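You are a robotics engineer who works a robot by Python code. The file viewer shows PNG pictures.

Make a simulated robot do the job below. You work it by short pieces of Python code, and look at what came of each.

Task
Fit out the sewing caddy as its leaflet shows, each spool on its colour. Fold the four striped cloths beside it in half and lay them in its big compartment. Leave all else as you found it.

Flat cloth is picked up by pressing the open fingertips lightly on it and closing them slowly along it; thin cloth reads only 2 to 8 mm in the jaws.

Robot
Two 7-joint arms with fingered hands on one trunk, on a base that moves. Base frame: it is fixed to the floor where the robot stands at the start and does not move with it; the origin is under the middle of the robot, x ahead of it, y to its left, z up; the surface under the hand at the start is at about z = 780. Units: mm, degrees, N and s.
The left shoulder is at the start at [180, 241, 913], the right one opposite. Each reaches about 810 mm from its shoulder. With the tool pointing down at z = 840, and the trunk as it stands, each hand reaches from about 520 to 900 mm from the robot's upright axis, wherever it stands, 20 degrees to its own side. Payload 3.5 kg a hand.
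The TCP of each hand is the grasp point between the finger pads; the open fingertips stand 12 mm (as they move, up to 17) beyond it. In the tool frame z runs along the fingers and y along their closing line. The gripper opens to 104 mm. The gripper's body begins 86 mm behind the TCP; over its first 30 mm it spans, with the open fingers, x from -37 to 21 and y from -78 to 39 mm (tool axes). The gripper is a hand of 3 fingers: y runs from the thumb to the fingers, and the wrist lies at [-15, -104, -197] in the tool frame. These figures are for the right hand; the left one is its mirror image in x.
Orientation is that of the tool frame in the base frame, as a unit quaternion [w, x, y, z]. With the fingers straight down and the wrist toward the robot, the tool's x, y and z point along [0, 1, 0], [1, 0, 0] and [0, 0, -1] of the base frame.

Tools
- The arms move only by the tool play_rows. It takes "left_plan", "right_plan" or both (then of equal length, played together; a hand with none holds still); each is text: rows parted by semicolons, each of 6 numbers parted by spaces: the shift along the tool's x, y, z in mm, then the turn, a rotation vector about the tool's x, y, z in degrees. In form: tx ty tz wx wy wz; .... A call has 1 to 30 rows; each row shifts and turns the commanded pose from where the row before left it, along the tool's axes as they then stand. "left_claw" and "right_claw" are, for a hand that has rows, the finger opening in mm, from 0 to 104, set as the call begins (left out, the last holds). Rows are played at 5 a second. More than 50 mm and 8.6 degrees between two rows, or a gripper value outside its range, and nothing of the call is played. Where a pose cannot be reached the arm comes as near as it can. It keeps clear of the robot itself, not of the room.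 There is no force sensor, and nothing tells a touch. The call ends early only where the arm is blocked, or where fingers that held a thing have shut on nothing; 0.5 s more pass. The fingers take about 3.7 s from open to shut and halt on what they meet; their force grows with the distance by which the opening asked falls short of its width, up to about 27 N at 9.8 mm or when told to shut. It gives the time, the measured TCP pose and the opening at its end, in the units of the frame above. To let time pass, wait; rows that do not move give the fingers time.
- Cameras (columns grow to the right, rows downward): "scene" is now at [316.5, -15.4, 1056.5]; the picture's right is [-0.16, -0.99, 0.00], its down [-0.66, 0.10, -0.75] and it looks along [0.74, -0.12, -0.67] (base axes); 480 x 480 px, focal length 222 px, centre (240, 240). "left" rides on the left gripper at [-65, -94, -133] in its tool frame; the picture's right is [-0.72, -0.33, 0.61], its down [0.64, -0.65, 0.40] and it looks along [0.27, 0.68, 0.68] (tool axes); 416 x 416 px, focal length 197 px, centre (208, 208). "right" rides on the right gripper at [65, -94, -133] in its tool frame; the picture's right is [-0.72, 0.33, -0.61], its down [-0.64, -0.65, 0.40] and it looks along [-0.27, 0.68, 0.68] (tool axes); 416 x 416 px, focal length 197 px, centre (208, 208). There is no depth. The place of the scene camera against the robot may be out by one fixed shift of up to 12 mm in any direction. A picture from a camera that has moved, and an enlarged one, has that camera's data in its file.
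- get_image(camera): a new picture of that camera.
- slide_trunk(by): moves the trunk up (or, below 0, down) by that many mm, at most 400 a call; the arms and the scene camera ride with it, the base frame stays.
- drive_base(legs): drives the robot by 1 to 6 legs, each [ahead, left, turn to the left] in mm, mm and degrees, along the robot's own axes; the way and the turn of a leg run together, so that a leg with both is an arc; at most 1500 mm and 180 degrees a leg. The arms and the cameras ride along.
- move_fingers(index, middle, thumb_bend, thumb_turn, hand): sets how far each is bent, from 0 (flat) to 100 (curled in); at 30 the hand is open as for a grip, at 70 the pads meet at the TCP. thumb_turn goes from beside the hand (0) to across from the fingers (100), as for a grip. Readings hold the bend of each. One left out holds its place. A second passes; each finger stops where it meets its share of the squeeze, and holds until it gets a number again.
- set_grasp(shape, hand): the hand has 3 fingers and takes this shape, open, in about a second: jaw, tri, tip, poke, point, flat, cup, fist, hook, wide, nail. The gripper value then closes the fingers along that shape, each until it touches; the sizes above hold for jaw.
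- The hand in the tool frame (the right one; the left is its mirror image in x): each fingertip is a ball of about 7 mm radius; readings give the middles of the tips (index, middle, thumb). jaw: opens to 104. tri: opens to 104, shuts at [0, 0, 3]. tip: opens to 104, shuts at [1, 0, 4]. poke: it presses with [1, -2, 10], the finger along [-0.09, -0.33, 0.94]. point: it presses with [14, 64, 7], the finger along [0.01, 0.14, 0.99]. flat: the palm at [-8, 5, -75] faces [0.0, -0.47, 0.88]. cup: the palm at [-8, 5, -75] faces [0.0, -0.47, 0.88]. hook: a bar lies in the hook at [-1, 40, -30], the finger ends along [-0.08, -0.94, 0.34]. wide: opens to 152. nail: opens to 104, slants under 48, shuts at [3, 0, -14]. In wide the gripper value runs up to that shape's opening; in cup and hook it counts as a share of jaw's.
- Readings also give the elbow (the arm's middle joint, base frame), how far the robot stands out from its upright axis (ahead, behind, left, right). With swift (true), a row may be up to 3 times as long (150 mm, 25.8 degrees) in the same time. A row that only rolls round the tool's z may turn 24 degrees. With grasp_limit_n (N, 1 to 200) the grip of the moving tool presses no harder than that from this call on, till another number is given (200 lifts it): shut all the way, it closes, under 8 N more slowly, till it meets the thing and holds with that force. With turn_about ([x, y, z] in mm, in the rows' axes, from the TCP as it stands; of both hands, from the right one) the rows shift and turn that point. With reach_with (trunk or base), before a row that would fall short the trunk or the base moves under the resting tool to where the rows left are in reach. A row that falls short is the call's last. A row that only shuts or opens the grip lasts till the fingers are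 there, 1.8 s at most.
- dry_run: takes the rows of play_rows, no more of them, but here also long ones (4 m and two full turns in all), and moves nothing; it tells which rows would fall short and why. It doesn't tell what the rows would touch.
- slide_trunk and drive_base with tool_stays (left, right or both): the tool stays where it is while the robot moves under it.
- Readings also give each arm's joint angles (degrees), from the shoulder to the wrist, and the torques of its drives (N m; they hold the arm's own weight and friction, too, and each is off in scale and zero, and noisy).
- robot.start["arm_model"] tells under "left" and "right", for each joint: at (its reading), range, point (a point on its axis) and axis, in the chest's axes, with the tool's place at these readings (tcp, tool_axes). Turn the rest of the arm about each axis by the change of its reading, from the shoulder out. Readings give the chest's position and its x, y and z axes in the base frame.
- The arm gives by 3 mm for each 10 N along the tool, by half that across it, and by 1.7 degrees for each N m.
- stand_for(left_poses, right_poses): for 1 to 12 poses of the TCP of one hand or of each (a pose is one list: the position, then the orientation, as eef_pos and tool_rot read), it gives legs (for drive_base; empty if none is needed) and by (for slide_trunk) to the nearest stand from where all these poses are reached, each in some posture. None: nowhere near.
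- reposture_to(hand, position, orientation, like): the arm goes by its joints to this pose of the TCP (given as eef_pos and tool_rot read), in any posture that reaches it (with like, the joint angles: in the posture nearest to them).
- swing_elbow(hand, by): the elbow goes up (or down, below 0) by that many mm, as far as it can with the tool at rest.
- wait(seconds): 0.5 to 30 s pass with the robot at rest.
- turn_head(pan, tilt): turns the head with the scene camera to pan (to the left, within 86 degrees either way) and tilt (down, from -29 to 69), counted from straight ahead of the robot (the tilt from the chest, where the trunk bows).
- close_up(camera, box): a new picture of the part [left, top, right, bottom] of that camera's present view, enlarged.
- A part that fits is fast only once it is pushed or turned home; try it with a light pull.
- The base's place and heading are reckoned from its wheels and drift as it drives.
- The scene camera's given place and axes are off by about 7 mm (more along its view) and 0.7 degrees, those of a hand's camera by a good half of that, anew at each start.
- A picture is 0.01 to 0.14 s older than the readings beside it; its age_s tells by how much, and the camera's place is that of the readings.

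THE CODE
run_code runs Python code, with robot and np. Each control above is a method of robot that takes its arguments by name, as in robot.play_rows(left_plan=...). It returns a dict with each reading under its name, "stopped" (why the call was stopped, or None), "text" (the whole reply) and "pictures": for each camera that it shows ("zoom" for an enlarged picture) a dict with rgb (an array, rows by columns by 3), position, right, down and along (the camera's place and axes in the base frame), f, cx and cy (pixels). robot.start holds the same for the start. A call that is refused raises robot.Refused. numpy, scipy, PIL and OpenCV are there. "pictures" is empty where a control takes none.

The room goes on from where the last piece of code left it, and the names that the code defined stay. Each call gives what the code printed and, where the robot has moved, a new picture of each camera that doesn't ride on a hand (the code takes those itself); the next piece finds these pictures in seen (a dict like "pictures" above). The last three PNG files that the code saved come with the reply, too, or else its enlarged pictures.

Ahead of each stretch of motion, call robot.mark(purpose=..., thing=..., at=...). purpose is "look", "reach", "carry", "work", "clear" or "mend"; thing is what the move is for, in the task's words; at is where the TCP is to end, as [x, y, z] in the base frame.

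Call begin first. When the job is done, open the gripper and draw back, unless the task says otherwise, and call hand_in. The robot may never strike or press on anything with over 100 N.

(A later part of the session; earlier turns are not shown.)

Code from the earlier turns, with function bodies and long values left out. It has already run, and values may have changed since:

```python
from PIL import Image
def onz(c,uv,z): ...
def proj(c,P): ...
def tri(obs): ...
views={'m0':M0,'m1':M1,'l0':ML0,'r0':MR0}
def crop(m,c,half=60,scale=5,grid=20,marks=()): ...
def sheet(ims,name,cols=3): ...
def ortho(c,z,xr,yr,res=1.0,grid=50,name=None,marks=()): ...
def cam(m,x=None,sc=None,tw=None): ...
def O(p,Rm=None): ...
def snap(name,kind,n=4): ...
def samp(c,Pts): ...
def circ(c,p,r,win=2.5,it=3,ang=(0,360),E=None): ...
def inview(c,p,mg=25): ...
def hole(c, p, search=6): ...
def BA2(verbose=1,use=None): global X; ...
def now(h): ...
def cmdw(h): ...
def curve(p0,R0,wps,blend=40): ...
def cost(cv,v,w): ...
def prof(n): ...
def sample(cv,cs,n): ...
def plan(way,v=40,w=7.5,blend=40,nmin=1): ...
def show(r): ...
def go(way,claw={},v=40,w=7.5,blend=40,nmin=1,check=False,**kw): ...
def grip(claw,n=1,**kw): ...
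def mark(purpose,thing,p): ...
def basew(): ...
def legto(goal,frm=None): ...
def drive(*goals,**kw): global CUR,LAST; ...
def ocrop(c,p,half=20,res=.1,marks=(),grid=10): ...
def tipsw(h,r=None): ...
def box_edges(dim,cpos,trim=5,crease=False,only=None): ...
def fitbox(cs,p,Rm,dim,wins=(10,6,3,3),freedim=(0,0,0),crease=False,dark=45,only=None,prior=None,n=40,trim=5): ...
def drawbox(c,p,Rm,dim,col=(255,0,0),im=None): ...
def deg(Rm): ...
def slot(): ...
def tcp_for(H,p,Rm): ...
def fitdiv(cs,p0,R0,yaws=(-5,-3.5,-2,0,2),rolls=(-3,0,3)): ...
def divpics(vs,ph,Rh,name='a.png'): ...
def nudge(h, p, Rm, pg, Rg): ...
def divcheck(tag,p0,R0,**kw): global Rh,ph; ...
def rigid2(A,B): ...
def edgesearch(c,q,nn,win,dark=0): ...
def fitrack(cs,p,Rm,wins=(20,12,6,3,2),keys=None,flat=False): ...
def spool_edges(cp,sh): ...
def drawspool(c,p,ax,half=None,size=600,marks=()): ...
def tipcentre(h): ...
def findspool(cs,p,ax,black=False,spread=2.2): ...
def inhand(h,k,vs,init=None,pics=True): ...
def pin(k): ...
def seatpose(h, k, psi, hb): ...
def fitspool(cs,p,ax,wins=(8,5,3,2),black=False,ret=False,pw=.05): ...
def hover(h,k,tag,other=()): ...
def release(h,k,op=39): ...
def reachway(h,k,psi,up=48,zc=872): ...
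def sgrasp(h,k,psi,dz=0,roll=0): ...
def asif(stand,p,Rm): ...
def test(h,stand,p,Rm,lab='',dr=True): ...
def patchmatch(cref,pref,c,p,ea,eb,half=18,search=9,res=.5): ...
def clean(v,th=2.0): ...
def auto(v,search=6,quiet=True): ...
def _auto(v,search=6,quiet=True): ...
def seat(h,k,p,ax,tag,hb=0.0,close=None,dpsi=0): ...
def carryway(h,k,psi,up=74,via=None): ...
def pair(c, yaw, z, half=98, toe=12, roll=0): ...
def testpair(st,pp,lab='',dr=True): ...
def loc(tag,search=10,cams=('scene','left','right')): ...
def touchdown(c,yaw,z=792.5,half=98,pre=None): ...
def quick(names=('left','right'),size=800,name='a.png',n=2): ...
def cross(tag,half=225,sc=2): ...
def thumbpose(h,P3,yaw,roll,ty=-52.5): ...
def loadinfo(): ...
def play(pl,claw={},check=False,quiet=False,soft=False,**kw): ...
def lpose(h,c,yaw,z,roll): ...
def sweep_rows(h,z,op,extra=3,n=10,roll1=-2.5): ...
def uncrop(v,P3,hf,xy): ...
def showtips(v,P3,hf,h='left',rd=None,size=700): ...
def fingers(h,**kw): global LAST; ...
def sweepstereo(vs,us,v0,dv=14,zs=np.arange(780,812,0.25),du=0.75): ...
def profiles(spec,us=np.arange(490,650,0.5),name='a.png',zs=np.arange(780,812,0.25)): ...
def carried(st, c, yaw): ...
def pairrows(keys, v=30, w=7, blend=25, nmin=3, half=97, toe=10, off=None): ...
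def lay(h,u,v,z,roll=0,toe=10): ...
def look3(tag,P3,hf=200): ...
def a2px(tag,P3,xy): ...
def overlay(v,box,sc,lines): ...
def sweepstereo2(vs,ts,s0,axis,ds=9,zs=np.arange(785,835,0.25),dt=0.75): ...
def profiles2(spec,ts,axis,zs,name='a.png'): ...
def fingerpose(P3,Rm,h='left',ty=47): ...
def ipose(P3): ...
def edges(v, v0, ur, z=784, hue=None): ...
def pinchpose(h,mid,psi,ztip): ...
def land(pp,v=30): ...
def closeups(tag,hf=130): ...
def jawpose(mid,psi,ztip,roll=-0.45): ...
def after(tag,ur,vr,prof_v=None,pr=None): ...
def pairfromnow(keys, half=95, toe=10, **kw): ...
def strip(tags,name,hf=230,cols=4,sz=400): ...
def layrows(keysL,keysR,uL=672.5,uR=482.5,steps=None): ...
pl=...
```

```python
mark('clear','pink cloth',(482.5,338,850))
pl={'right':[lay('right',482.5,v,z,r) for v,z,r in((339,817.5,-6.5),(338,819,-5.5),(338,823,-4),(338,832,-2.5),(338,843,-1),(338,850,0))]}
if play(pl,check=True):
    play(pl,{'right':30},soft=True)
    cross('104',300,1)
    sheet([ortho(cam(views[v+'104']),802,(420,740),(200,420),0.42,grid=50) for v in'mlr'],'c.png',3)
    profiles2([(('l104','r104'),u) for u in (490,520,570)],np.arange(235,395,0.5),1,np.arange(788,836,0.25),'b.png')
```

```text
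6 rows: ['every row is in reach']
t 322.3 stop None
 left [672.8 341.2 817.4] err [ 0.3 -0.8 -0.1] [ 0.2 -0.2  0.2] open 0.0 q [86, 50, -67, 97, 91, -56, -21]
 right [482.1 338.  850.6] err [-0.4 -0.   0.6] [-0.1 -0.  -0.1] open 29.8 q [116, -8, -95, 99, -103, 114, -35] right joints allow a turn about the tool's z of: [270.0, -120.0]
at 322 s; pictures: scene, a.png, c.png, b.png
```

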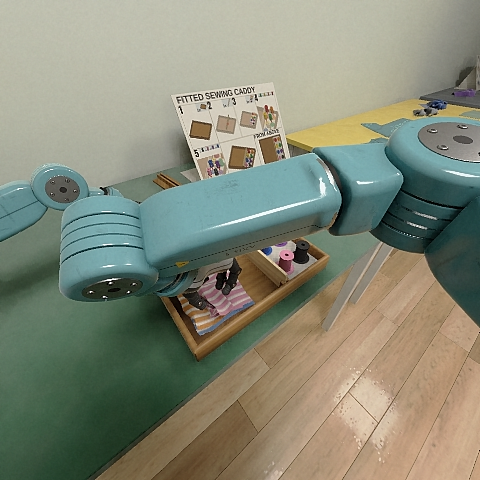

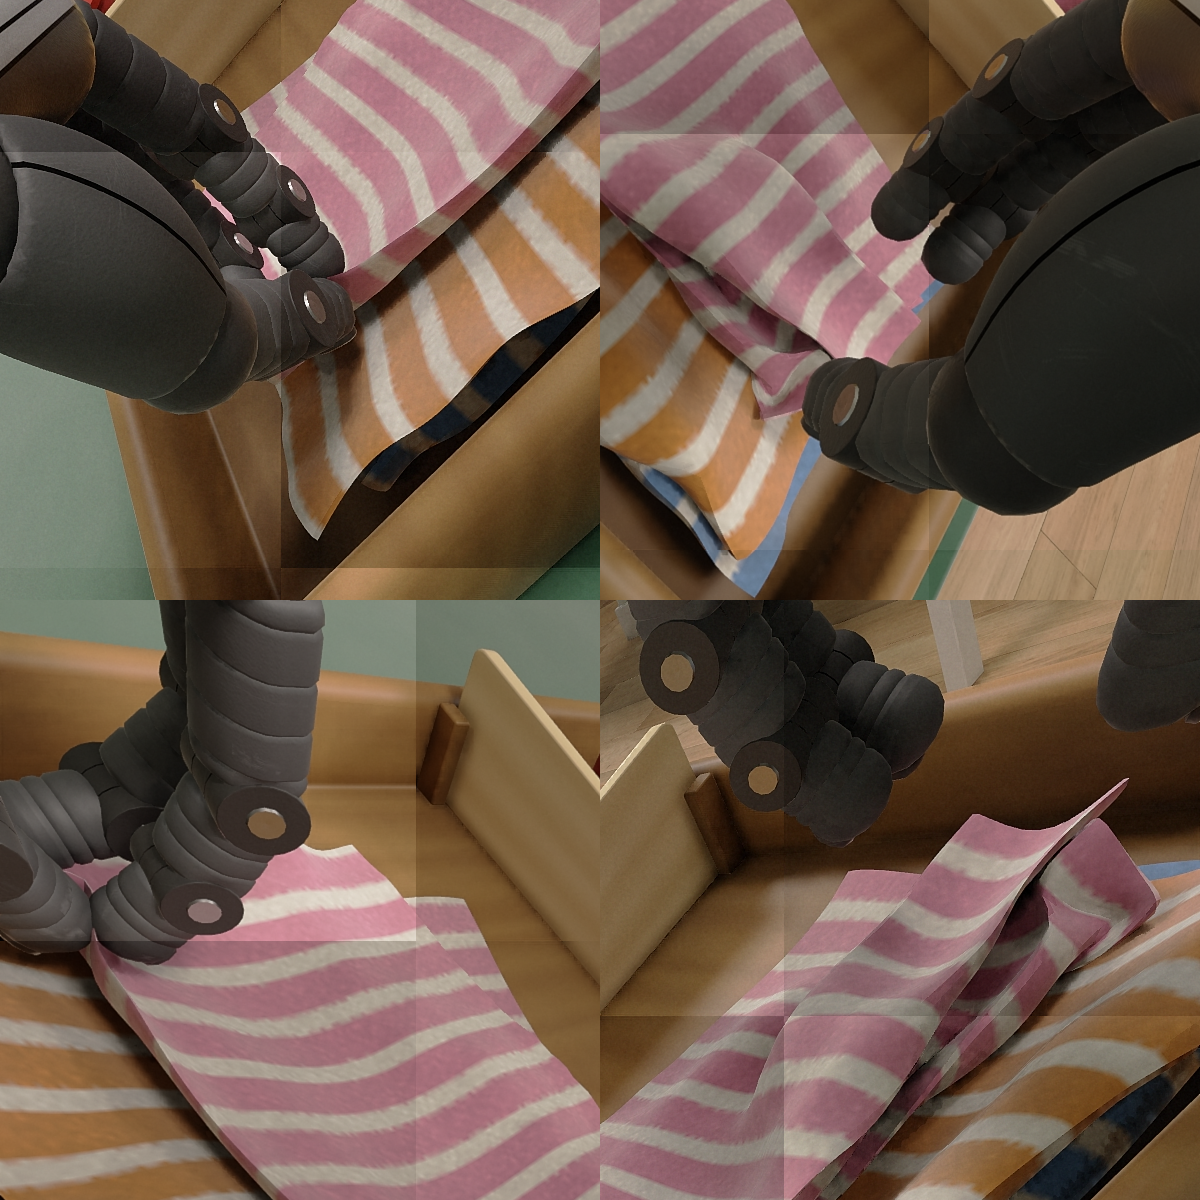

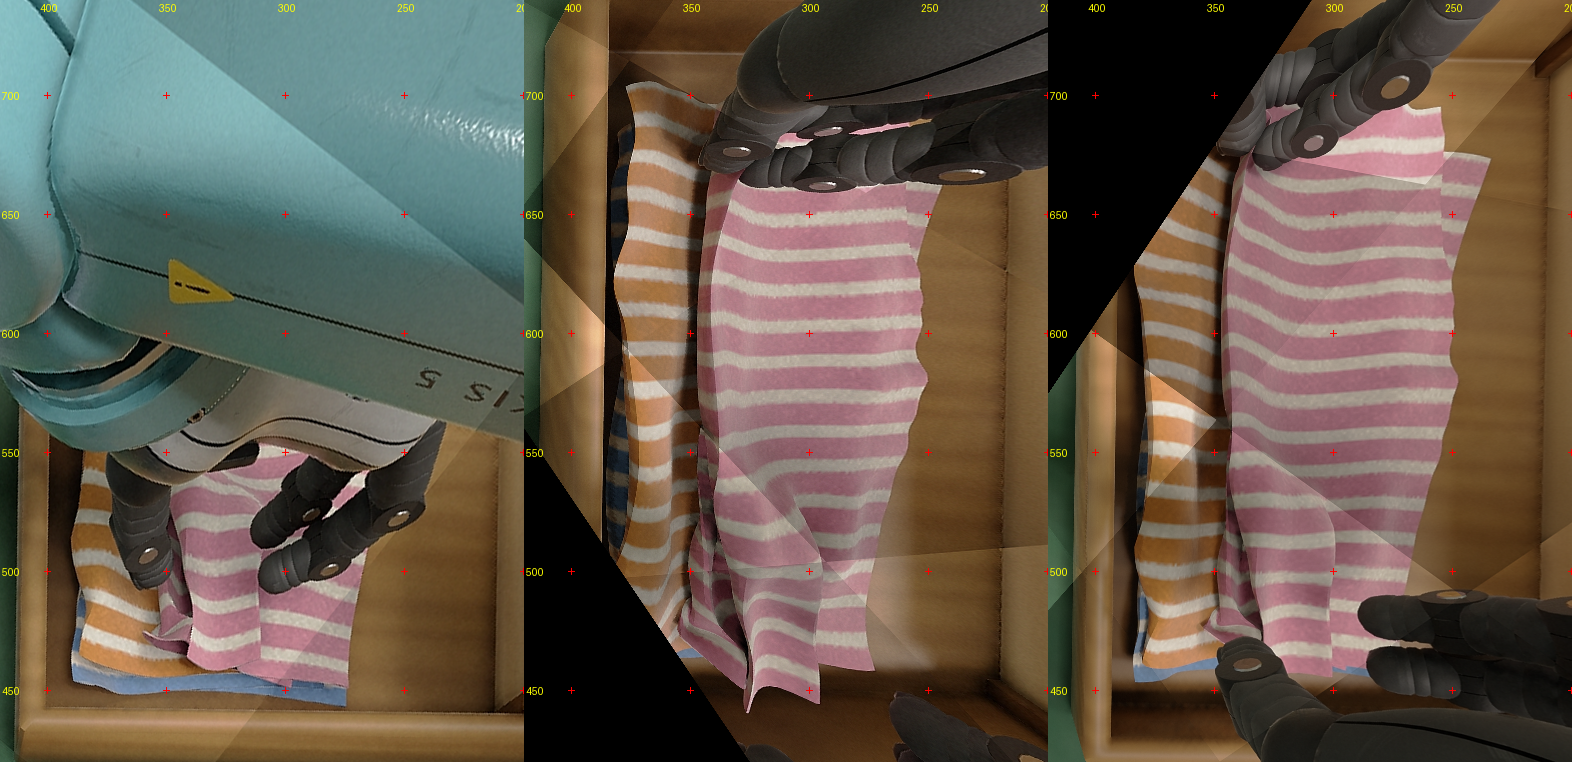

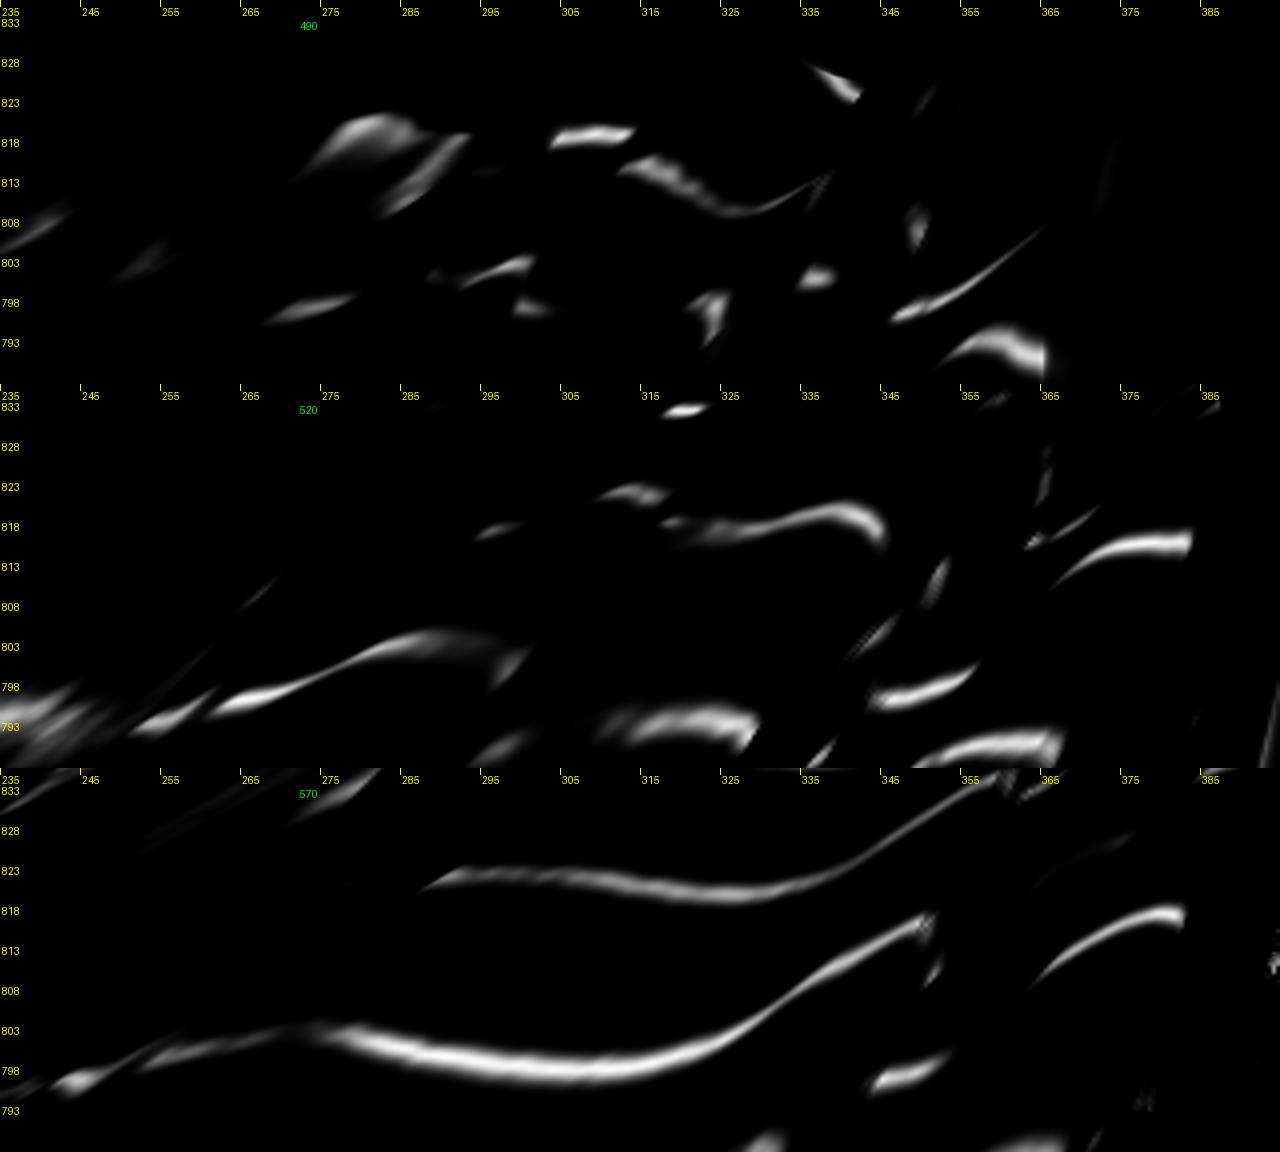

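```python
P=np.array([485,335,812.])
c=cam(views['l104']); crop(views['l104'],proj(c,P),150,4,20).save('a.png')
c=cam(views['r104']); crop(views['r104'],proj(c,P),200,3,20).save('b.png')
c=cam(views['m104']); crop(views['m104'],proj(c,P),100,6,20).save('c.png')
```

```text
at 322 s; pictures: a.png, b.png, c.png
```

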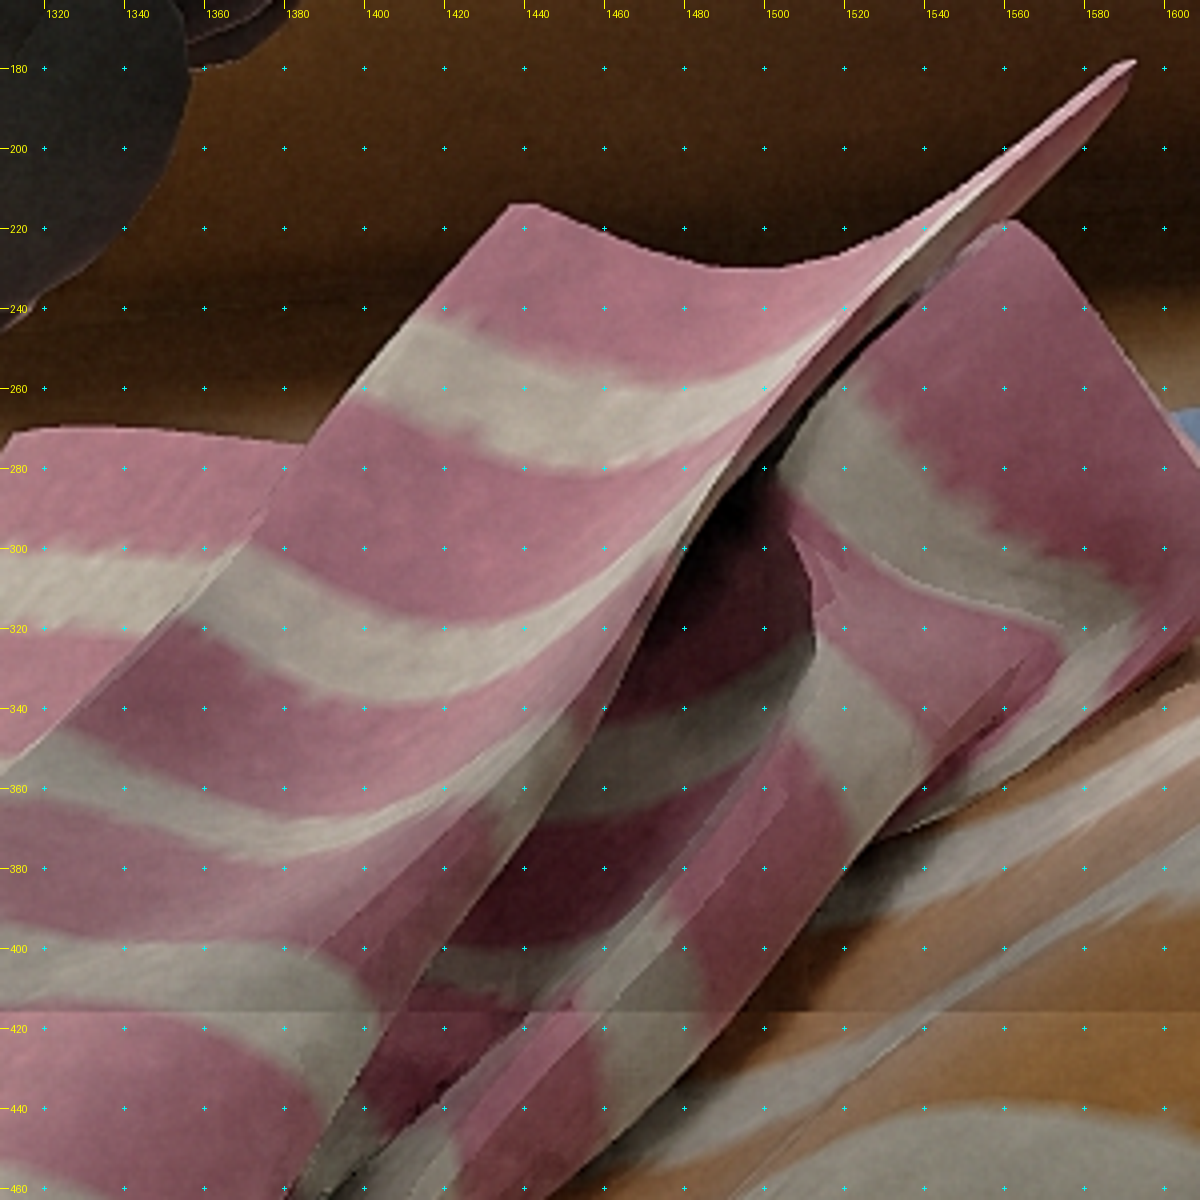

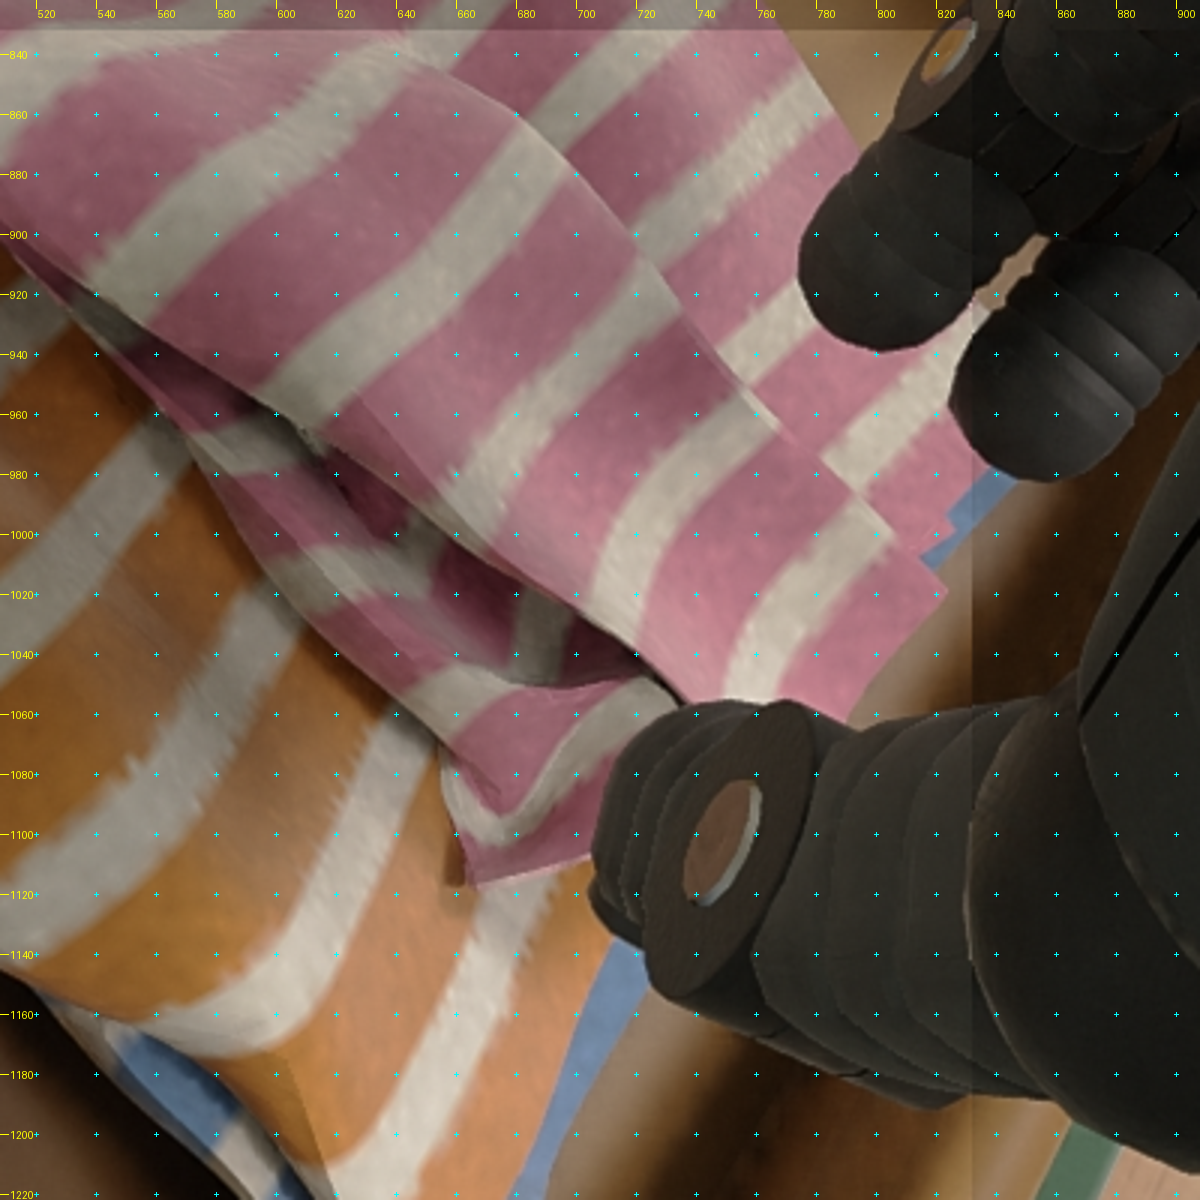

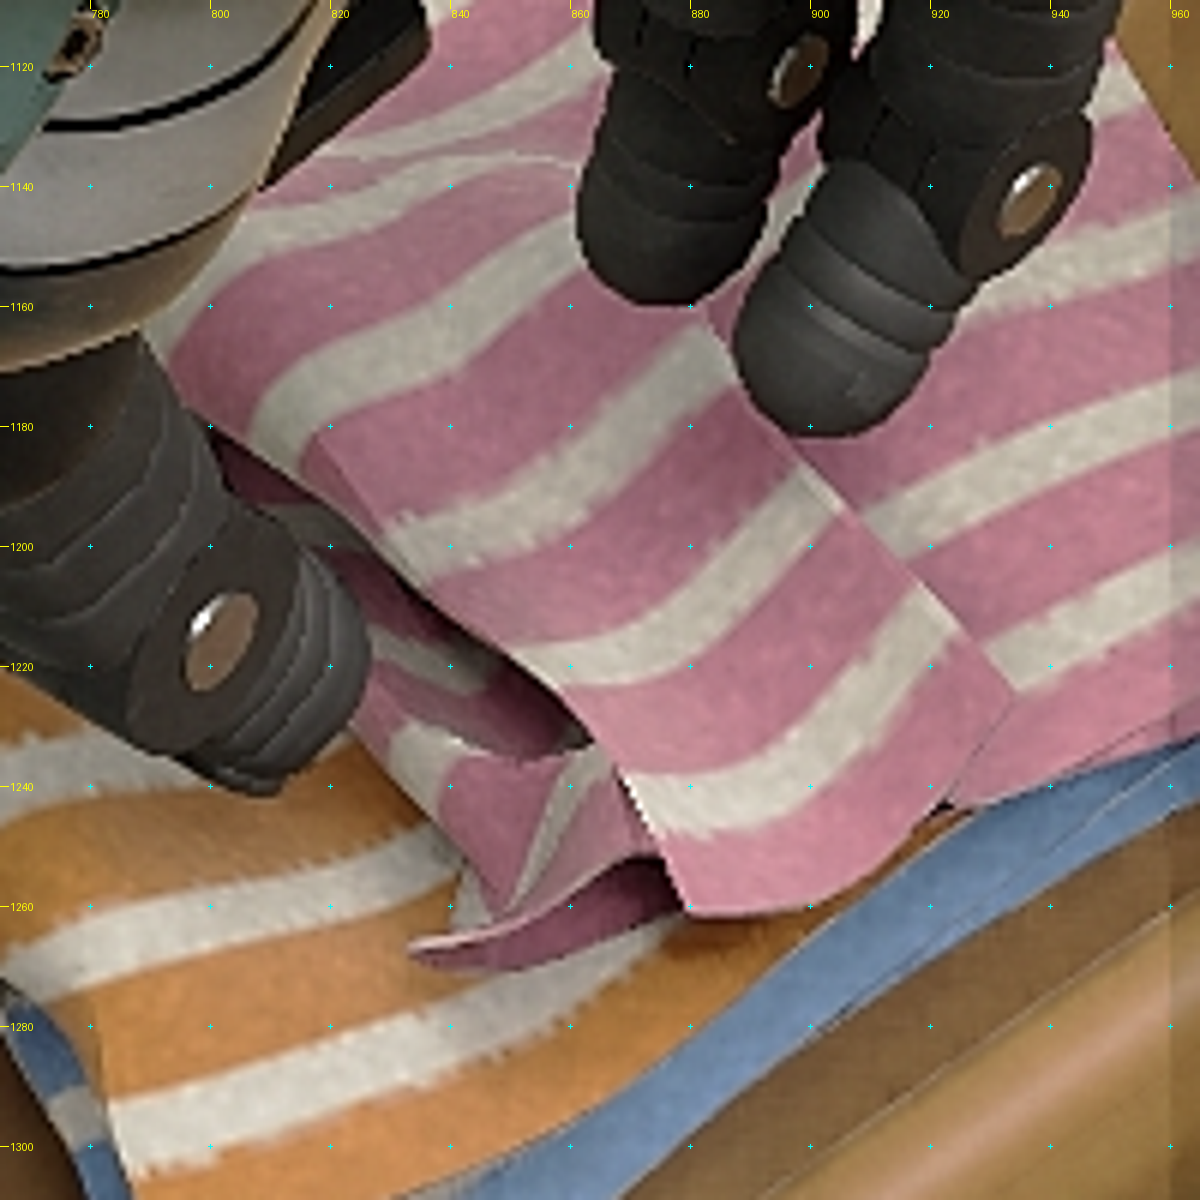

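```python
cl,cr,cm=[cam(views[v+'104']) for v in 'lrm']
def T3(n,l=None,r=None,m=None):
    o_=[(c,np.array(q,float)) for c,q in((cl,l),(cr,r),(cm,m)) if q is not None]; P,e=tri(o_); print(n,np.round(P,1),e)
T3('crest edge',l=(1592,178),m=(880,1261))
T3('wave edge',(1438,214),(824,1019),(934,1224))
T3('crest s1',l=(1548,214),m=(871,1243))
T3('crest s2',(1490,280),(712,1030),(856,1221))
T3('crest s3',(1445,345),(668,998),(832,1200))
T3('crest s4',(1395,420),(612,960),(812,1182))
T3('low corner',(1612,290),(664,1117),(833,1267))
T3('low top',l=(1562,218),m=(872,1251))
T3('low s1 top',(1512,268),(725,1050),(861,1236))
T3('low s2',(1512,335),(672,1047),(838,1233))
T3('low s3',(1472,398),(625,1010),None)
T3('dip s1',(1462,270),(762,1035),(895,1239))
T3('dip s2',(1415,328),(718,995),(872,1218))
T3('dip s3',(1385,372),(680,965),(850,1197))
T3('hem corner',(1312,271),None,None) if False else None
print(np.round(onz(cl,(1312,271),797),1))
```

```text
crest edge [458.8 343.1 815.8] [2.2, 2.2]
wave edge [460.2 312.2 814.1] [0.9, 2.0, 2.8]
crest s1 [467.8 341.9 817. ] [2.0, 2.0]
crest s2 [482.7 340.3 816.1] [1.0, 2.5, 2.9]
crest s3 [497.4 343.5 817.1] [0.6, 1.9, 2.5]
crest s4 [512.8 345.3 814.8] [0.8, 1.6, 2.3]
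low corner [475.9 357.5 805.6] [2.8, 2.0, 3.9]
low top [465.8 342.8 814.2] [2.2, 2.2]
low s1 top [476.8 340.6 813.5] [1.5, 2.8, 4.2]
low s2 [486.8 347.2 808.3] [1.1, 2.6, 3.7]
low s3 [501.4 347.8 808.2] [1.3, 1.3]
dip s1 [469.7 326.3 807.9] [3.1, 2.5, 5.6]
dip s2 [485.4 328.5 808.6] [3.1, 3.0, 6.0]
dip s3 [498.9 332.2 811.3] [2.1, 2.8, 4.9]
[452.6 265.6 797. ]
at 322 s; pictures: none, as the robot has not moved
```

```python
pR,RR=lay('right',494,337.5,817.8,-2)
mark('mend','pink cloth',pR)
fingers('right',index=67,middle=67,thumb_bend=58)
pl={'right':[lay('right',u,v,z,r) for u,v,z,r in((486,338,843,-0.5),(491.5,337.7,833,-1),(494,337.5,823,-2),(494,337.5,817.8,-2))]}
if play(pl,check=True):
    play(pl,soft=True)
    print(np.round(tipsw('right'),1).tolist())
    cross('105',300,1)
```

```text
right t 323.2 None [67.0, 67.0, 57.0, 100.0] [[5.6, 11.0, 3.5], [-10.8, 10.7, 4.3], [0.0, -24.5, 3.1]] 21.7
4 rows: ['every row is in reach']
t 324.5 stop None
 left [672.7 341.2 817.6] err [ 0.2 -0.8  0.1] [ 0.2 -0.2  0.2] open 0.0 q [86, 50, -67, 97, 91, -56, -21]
 right [493.8 337.5 818. ] err [-0.2 -0.   0.2] [-0.   0.2 -0.1] open 21.7 q [113, -11, -100, 95, -106, 112, -36] right joints allow a turn about the tool's z of: [270.0, -120.0]
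[[501.2, 327.5, 814.8], [485.0, 324.9, 814.2], [489.6, 361.5, 814.1]]
at 325 s; pictures: scene, a.png
```

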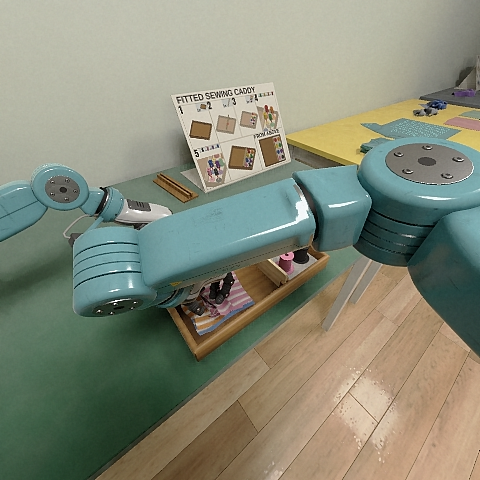

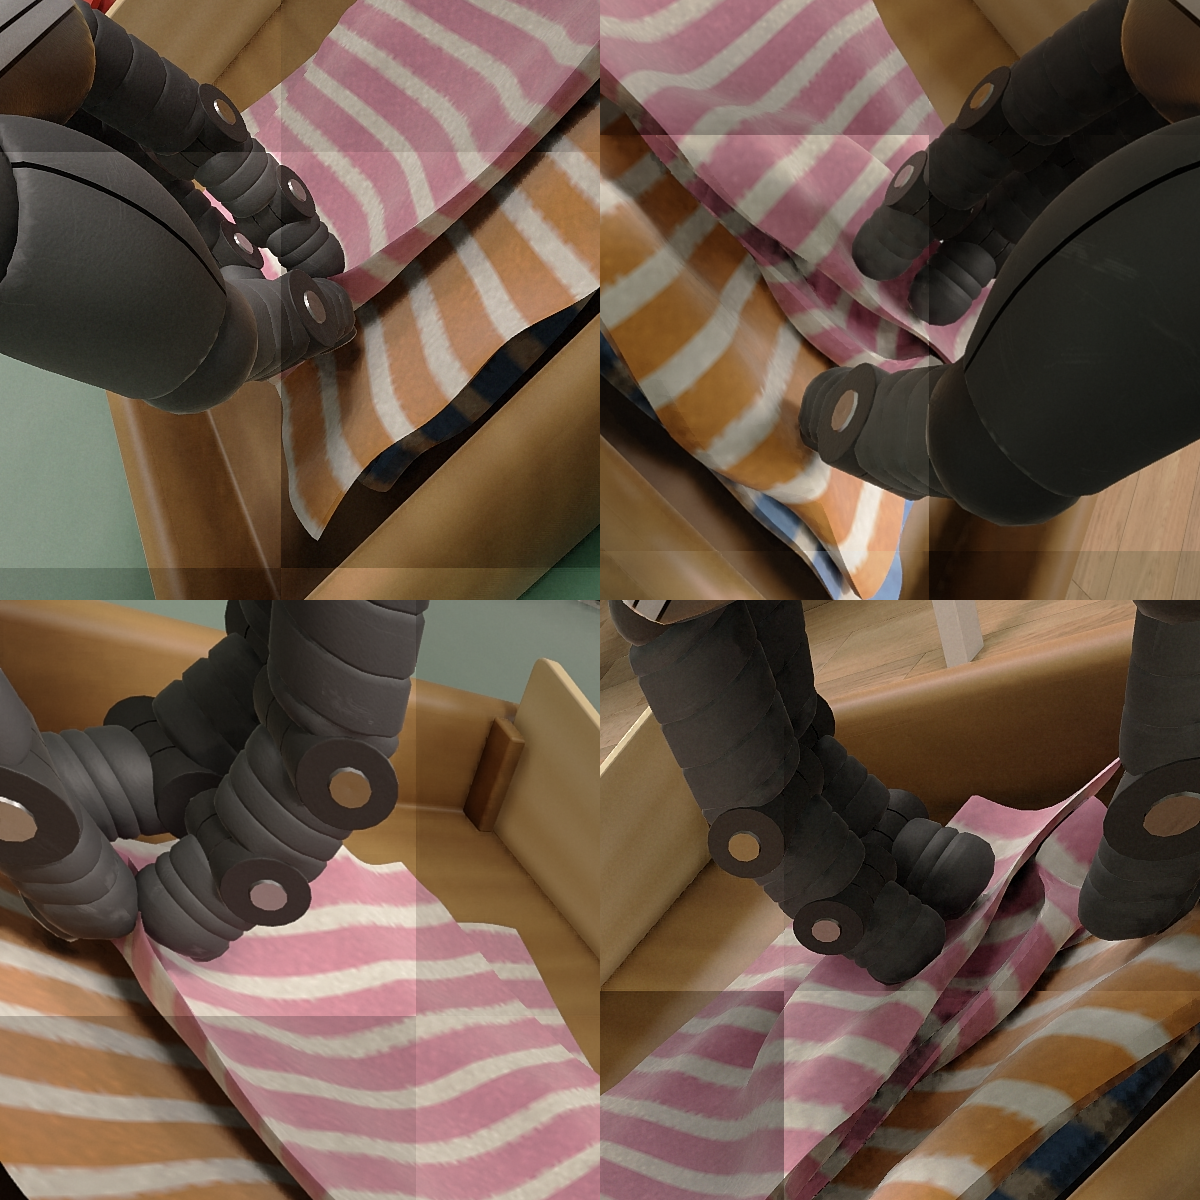

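```python
P=np.array([492,342,812.])
c=cam(views['l105']); crop(views['l105'],np.clip(proj(c,P),150,1664-150),150,4,20).save('a.png')
c=cam(views['r105']); crop(views['r105'],proj(c,P),170,3,20).save('b.png')
profiles2([(('l105','r105'),u) for u in (497,512)],np.arange(300,380,0.5),1,np.arange(795,830,0.25),'c.png')
```

```text
at 325 s; pictures: a.png, b.png, c.png
```

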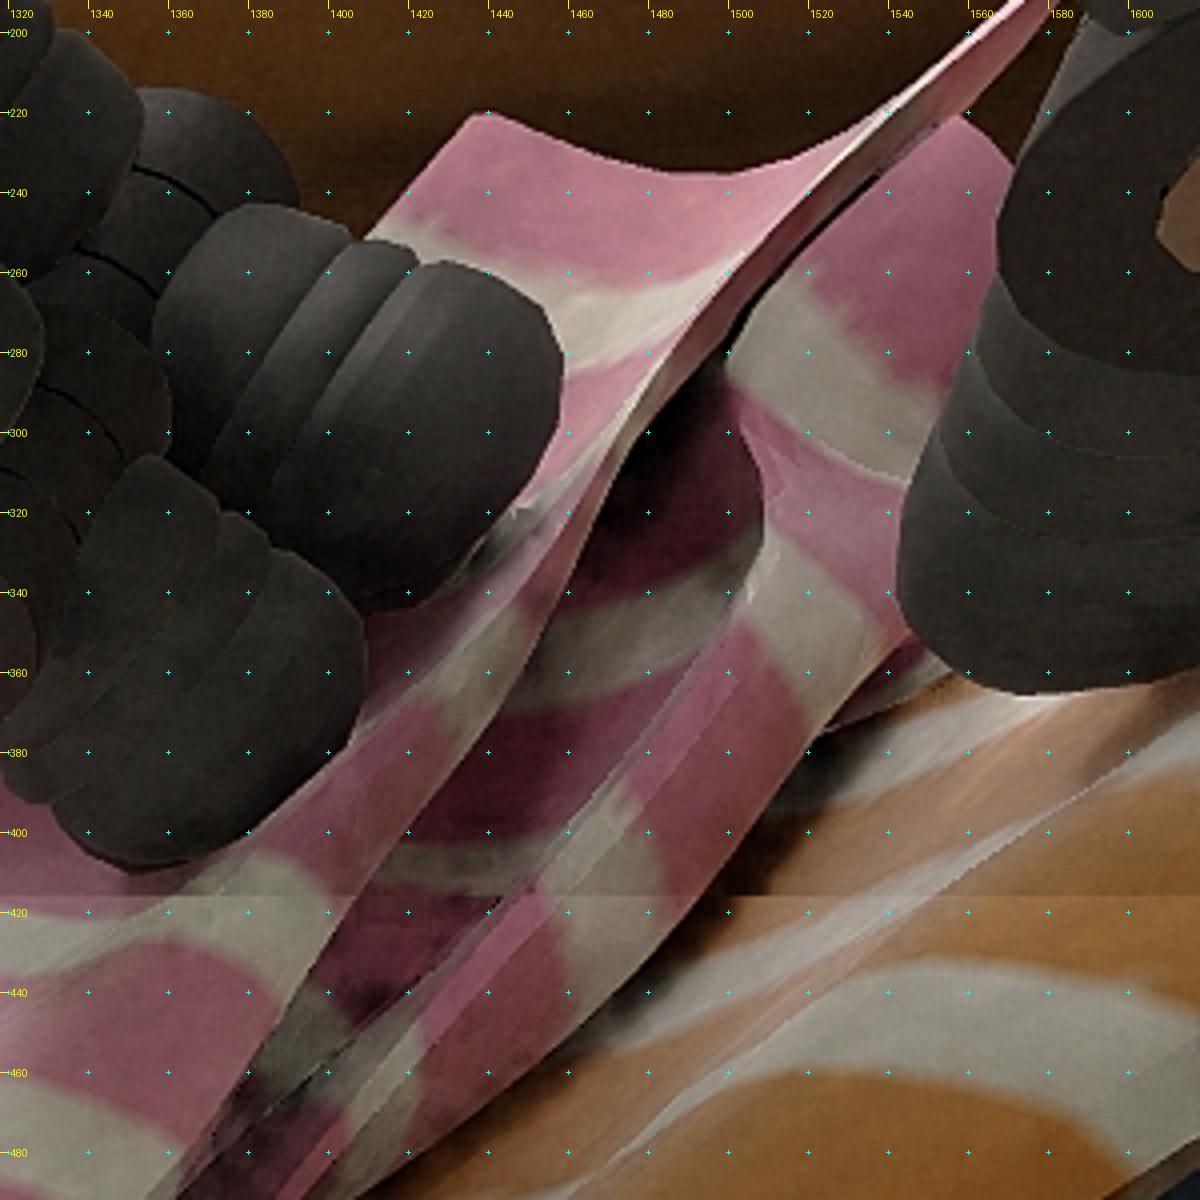

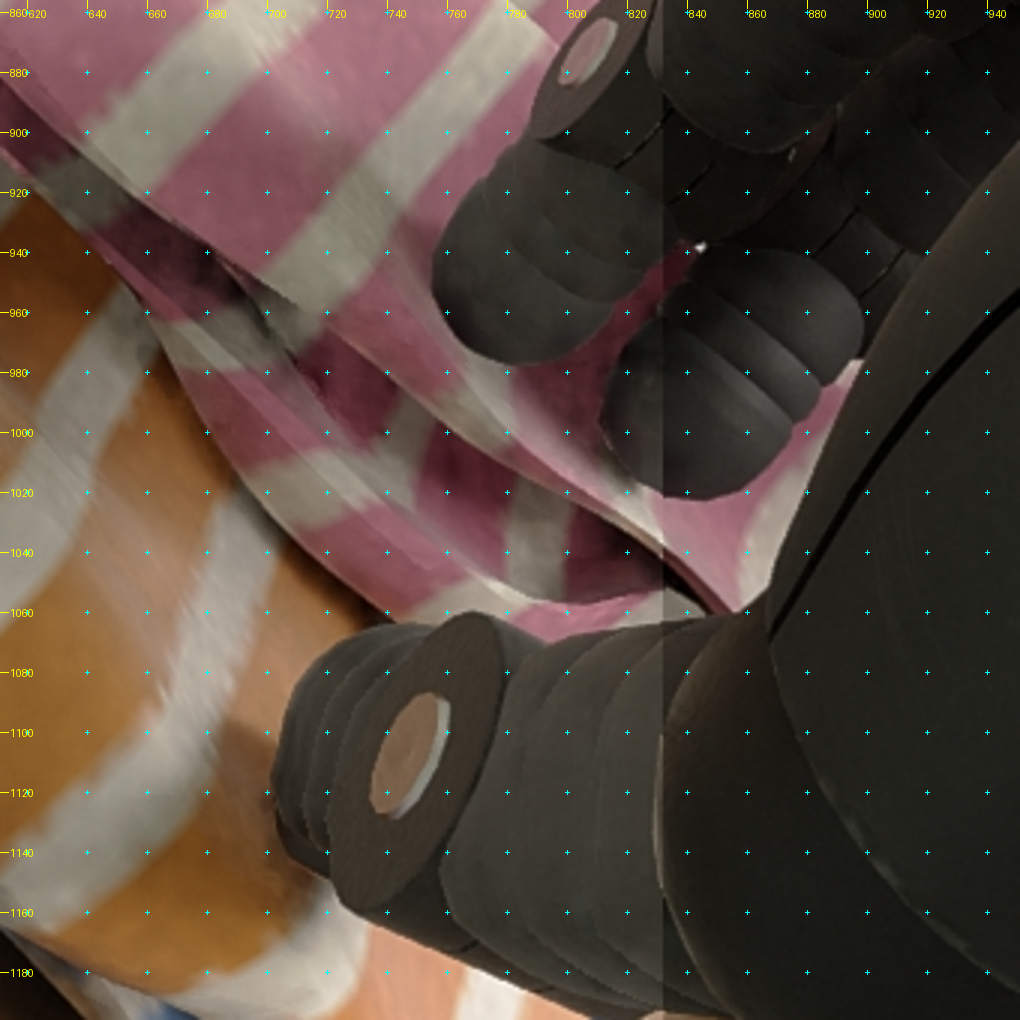

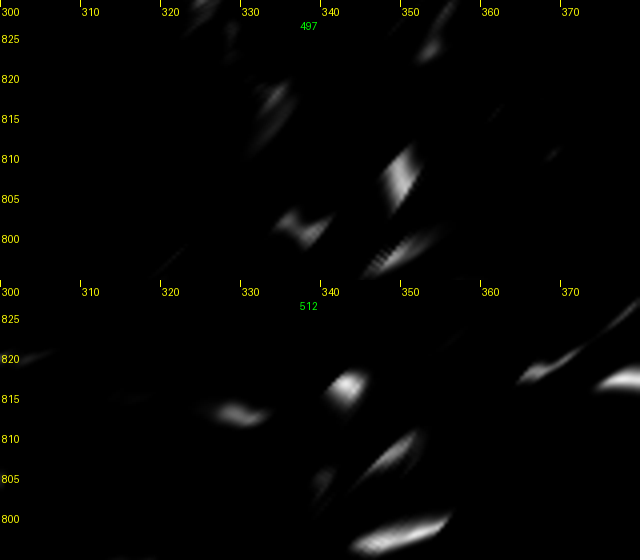

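```python
fingers('right',thumb_bend=75)
print(np.round(tipsw('right'),1).tolist())
cross('106',300,1)
P=np.array([492,337,812.])
c=cam(views['l106']); a=crop(views['l106'],np.clip(proj(c,P),150,1664-150),150,2,0)
c=cam(views['r106']); b=crop(views['r106'],proj(c,P),150,2,0)
c=cam(views['m106']); d=crop(views['m106'],proj(c,P),75,4,0)
sheet([a,b,d],'b.png',2)
```

```text
right t 325.6 None [65.0, 67.0, 73.0, 100.0] [[6.3, 12.5, 5.4], [-10.8, 10.7, 4.3], [2.9, -0.7, 1.2]] 0.0
[[501.8, 325.8, 813.0], [484.6, 324.7, 814.2], [496.2, 338.4, 816.7]]
at 327 s; pictures: scene, a.png, b.png
```

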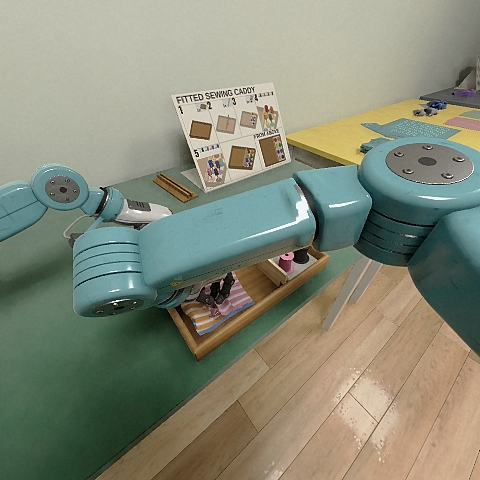

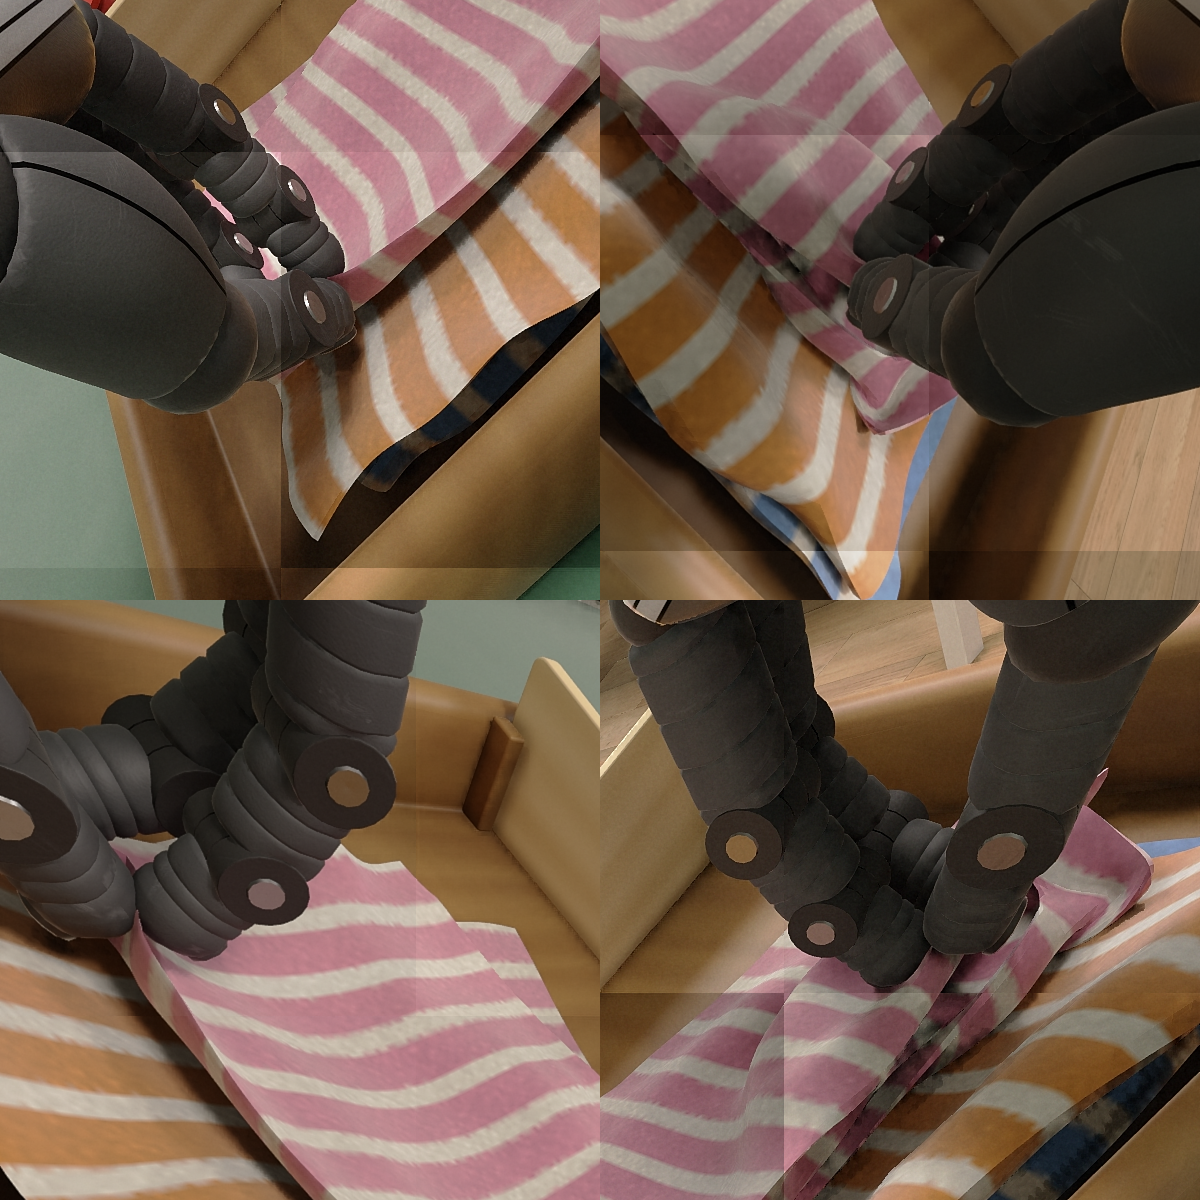

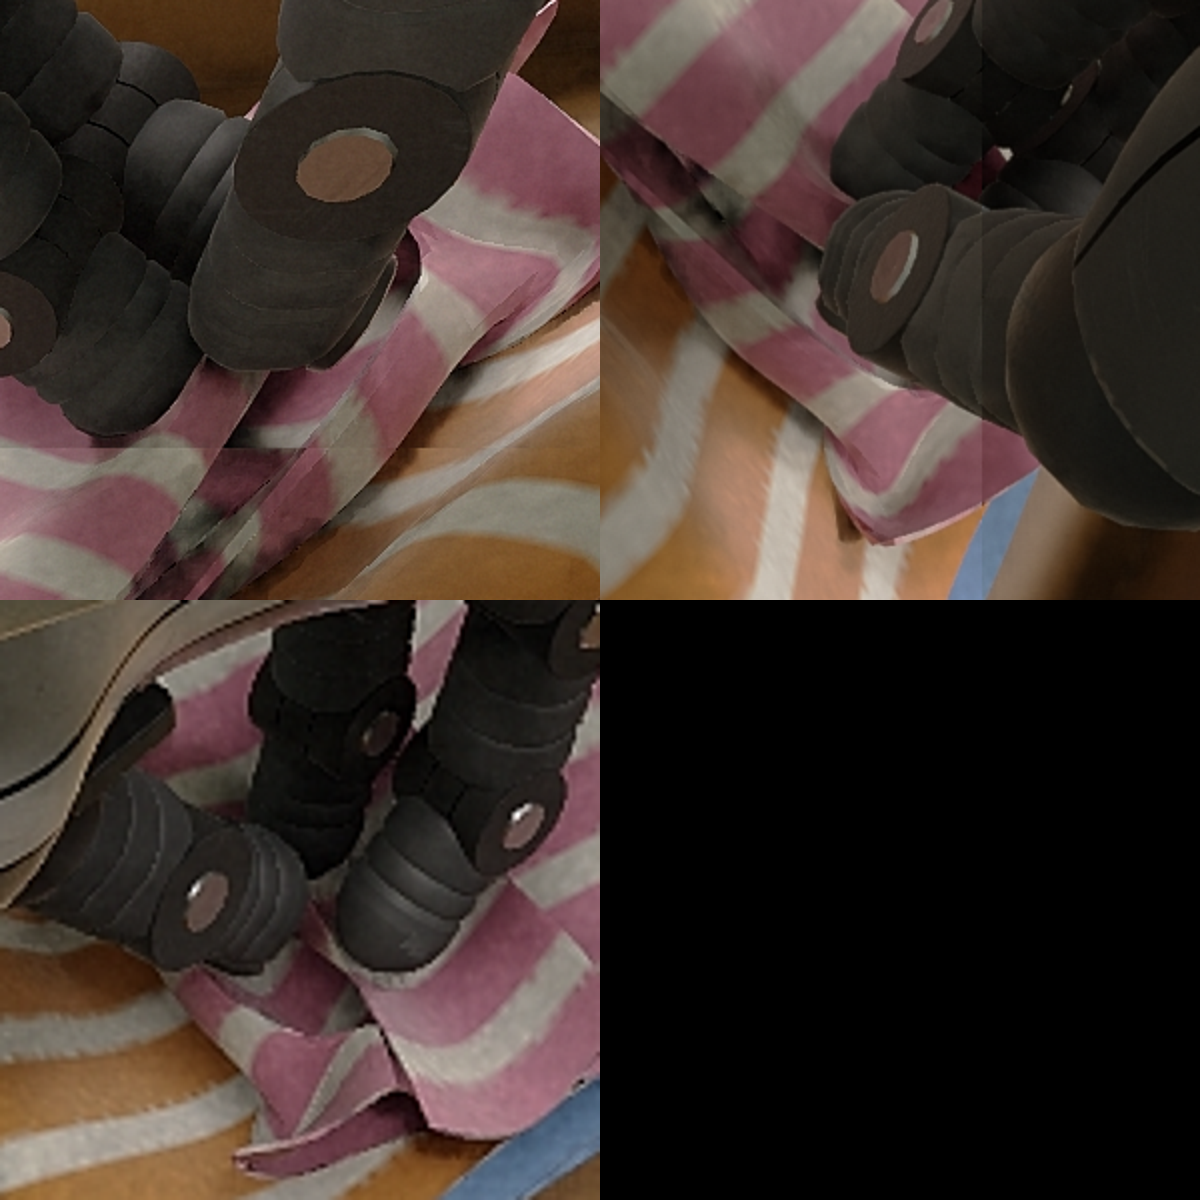

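```python
fingers('right',index=75,middle=75)
mark('mend','pink cloth',(583,325,850))
pl={'left':[lay('left',672.5,342-12*s*s,817.5+32*s,-7+4*s) for s in (0.15,0.42,0.75,1)],'right':[lay('right',494,337.5-10*s*s,817.8+32*s,-2+0*s) for s in (0.15,0.42,0.75,1)]}
play(pl,soft=True)
cross('107',300,1)
look3('107',(500,320,820)); Image.open('a.png').save('c.png'); cross('107',300,1)
```

```text
right t 328.2 None [71.0, 74.0, 72.0, 100.0] [[6.5, 6.1, 1.8], [-11.0, -2.1, -4.0], [1.5, -4.1, 1.5]] 0.0
t 329.6 stop None
 left [672.5 330.2 849.6] err [-0.   0.2  0.1] [ 0.1 -0.1  0.2] open 0.0 q [92, 45, -67, 93, 91, -64, -18]
 right [493.2 327.1 850.2] err [-0.8 -0.4  0.4] [-0.   0.2  0. ] open 0.0 q [117, -8, -96, 97, -104, 113, -38] left joints allow a turn about the tool's z of: [90.0, -210.0] right joints allow a turn about the tool's z of: [270.0, -120.0]
at 330 s; pictures: scene, b.png, c.png, a.png
```

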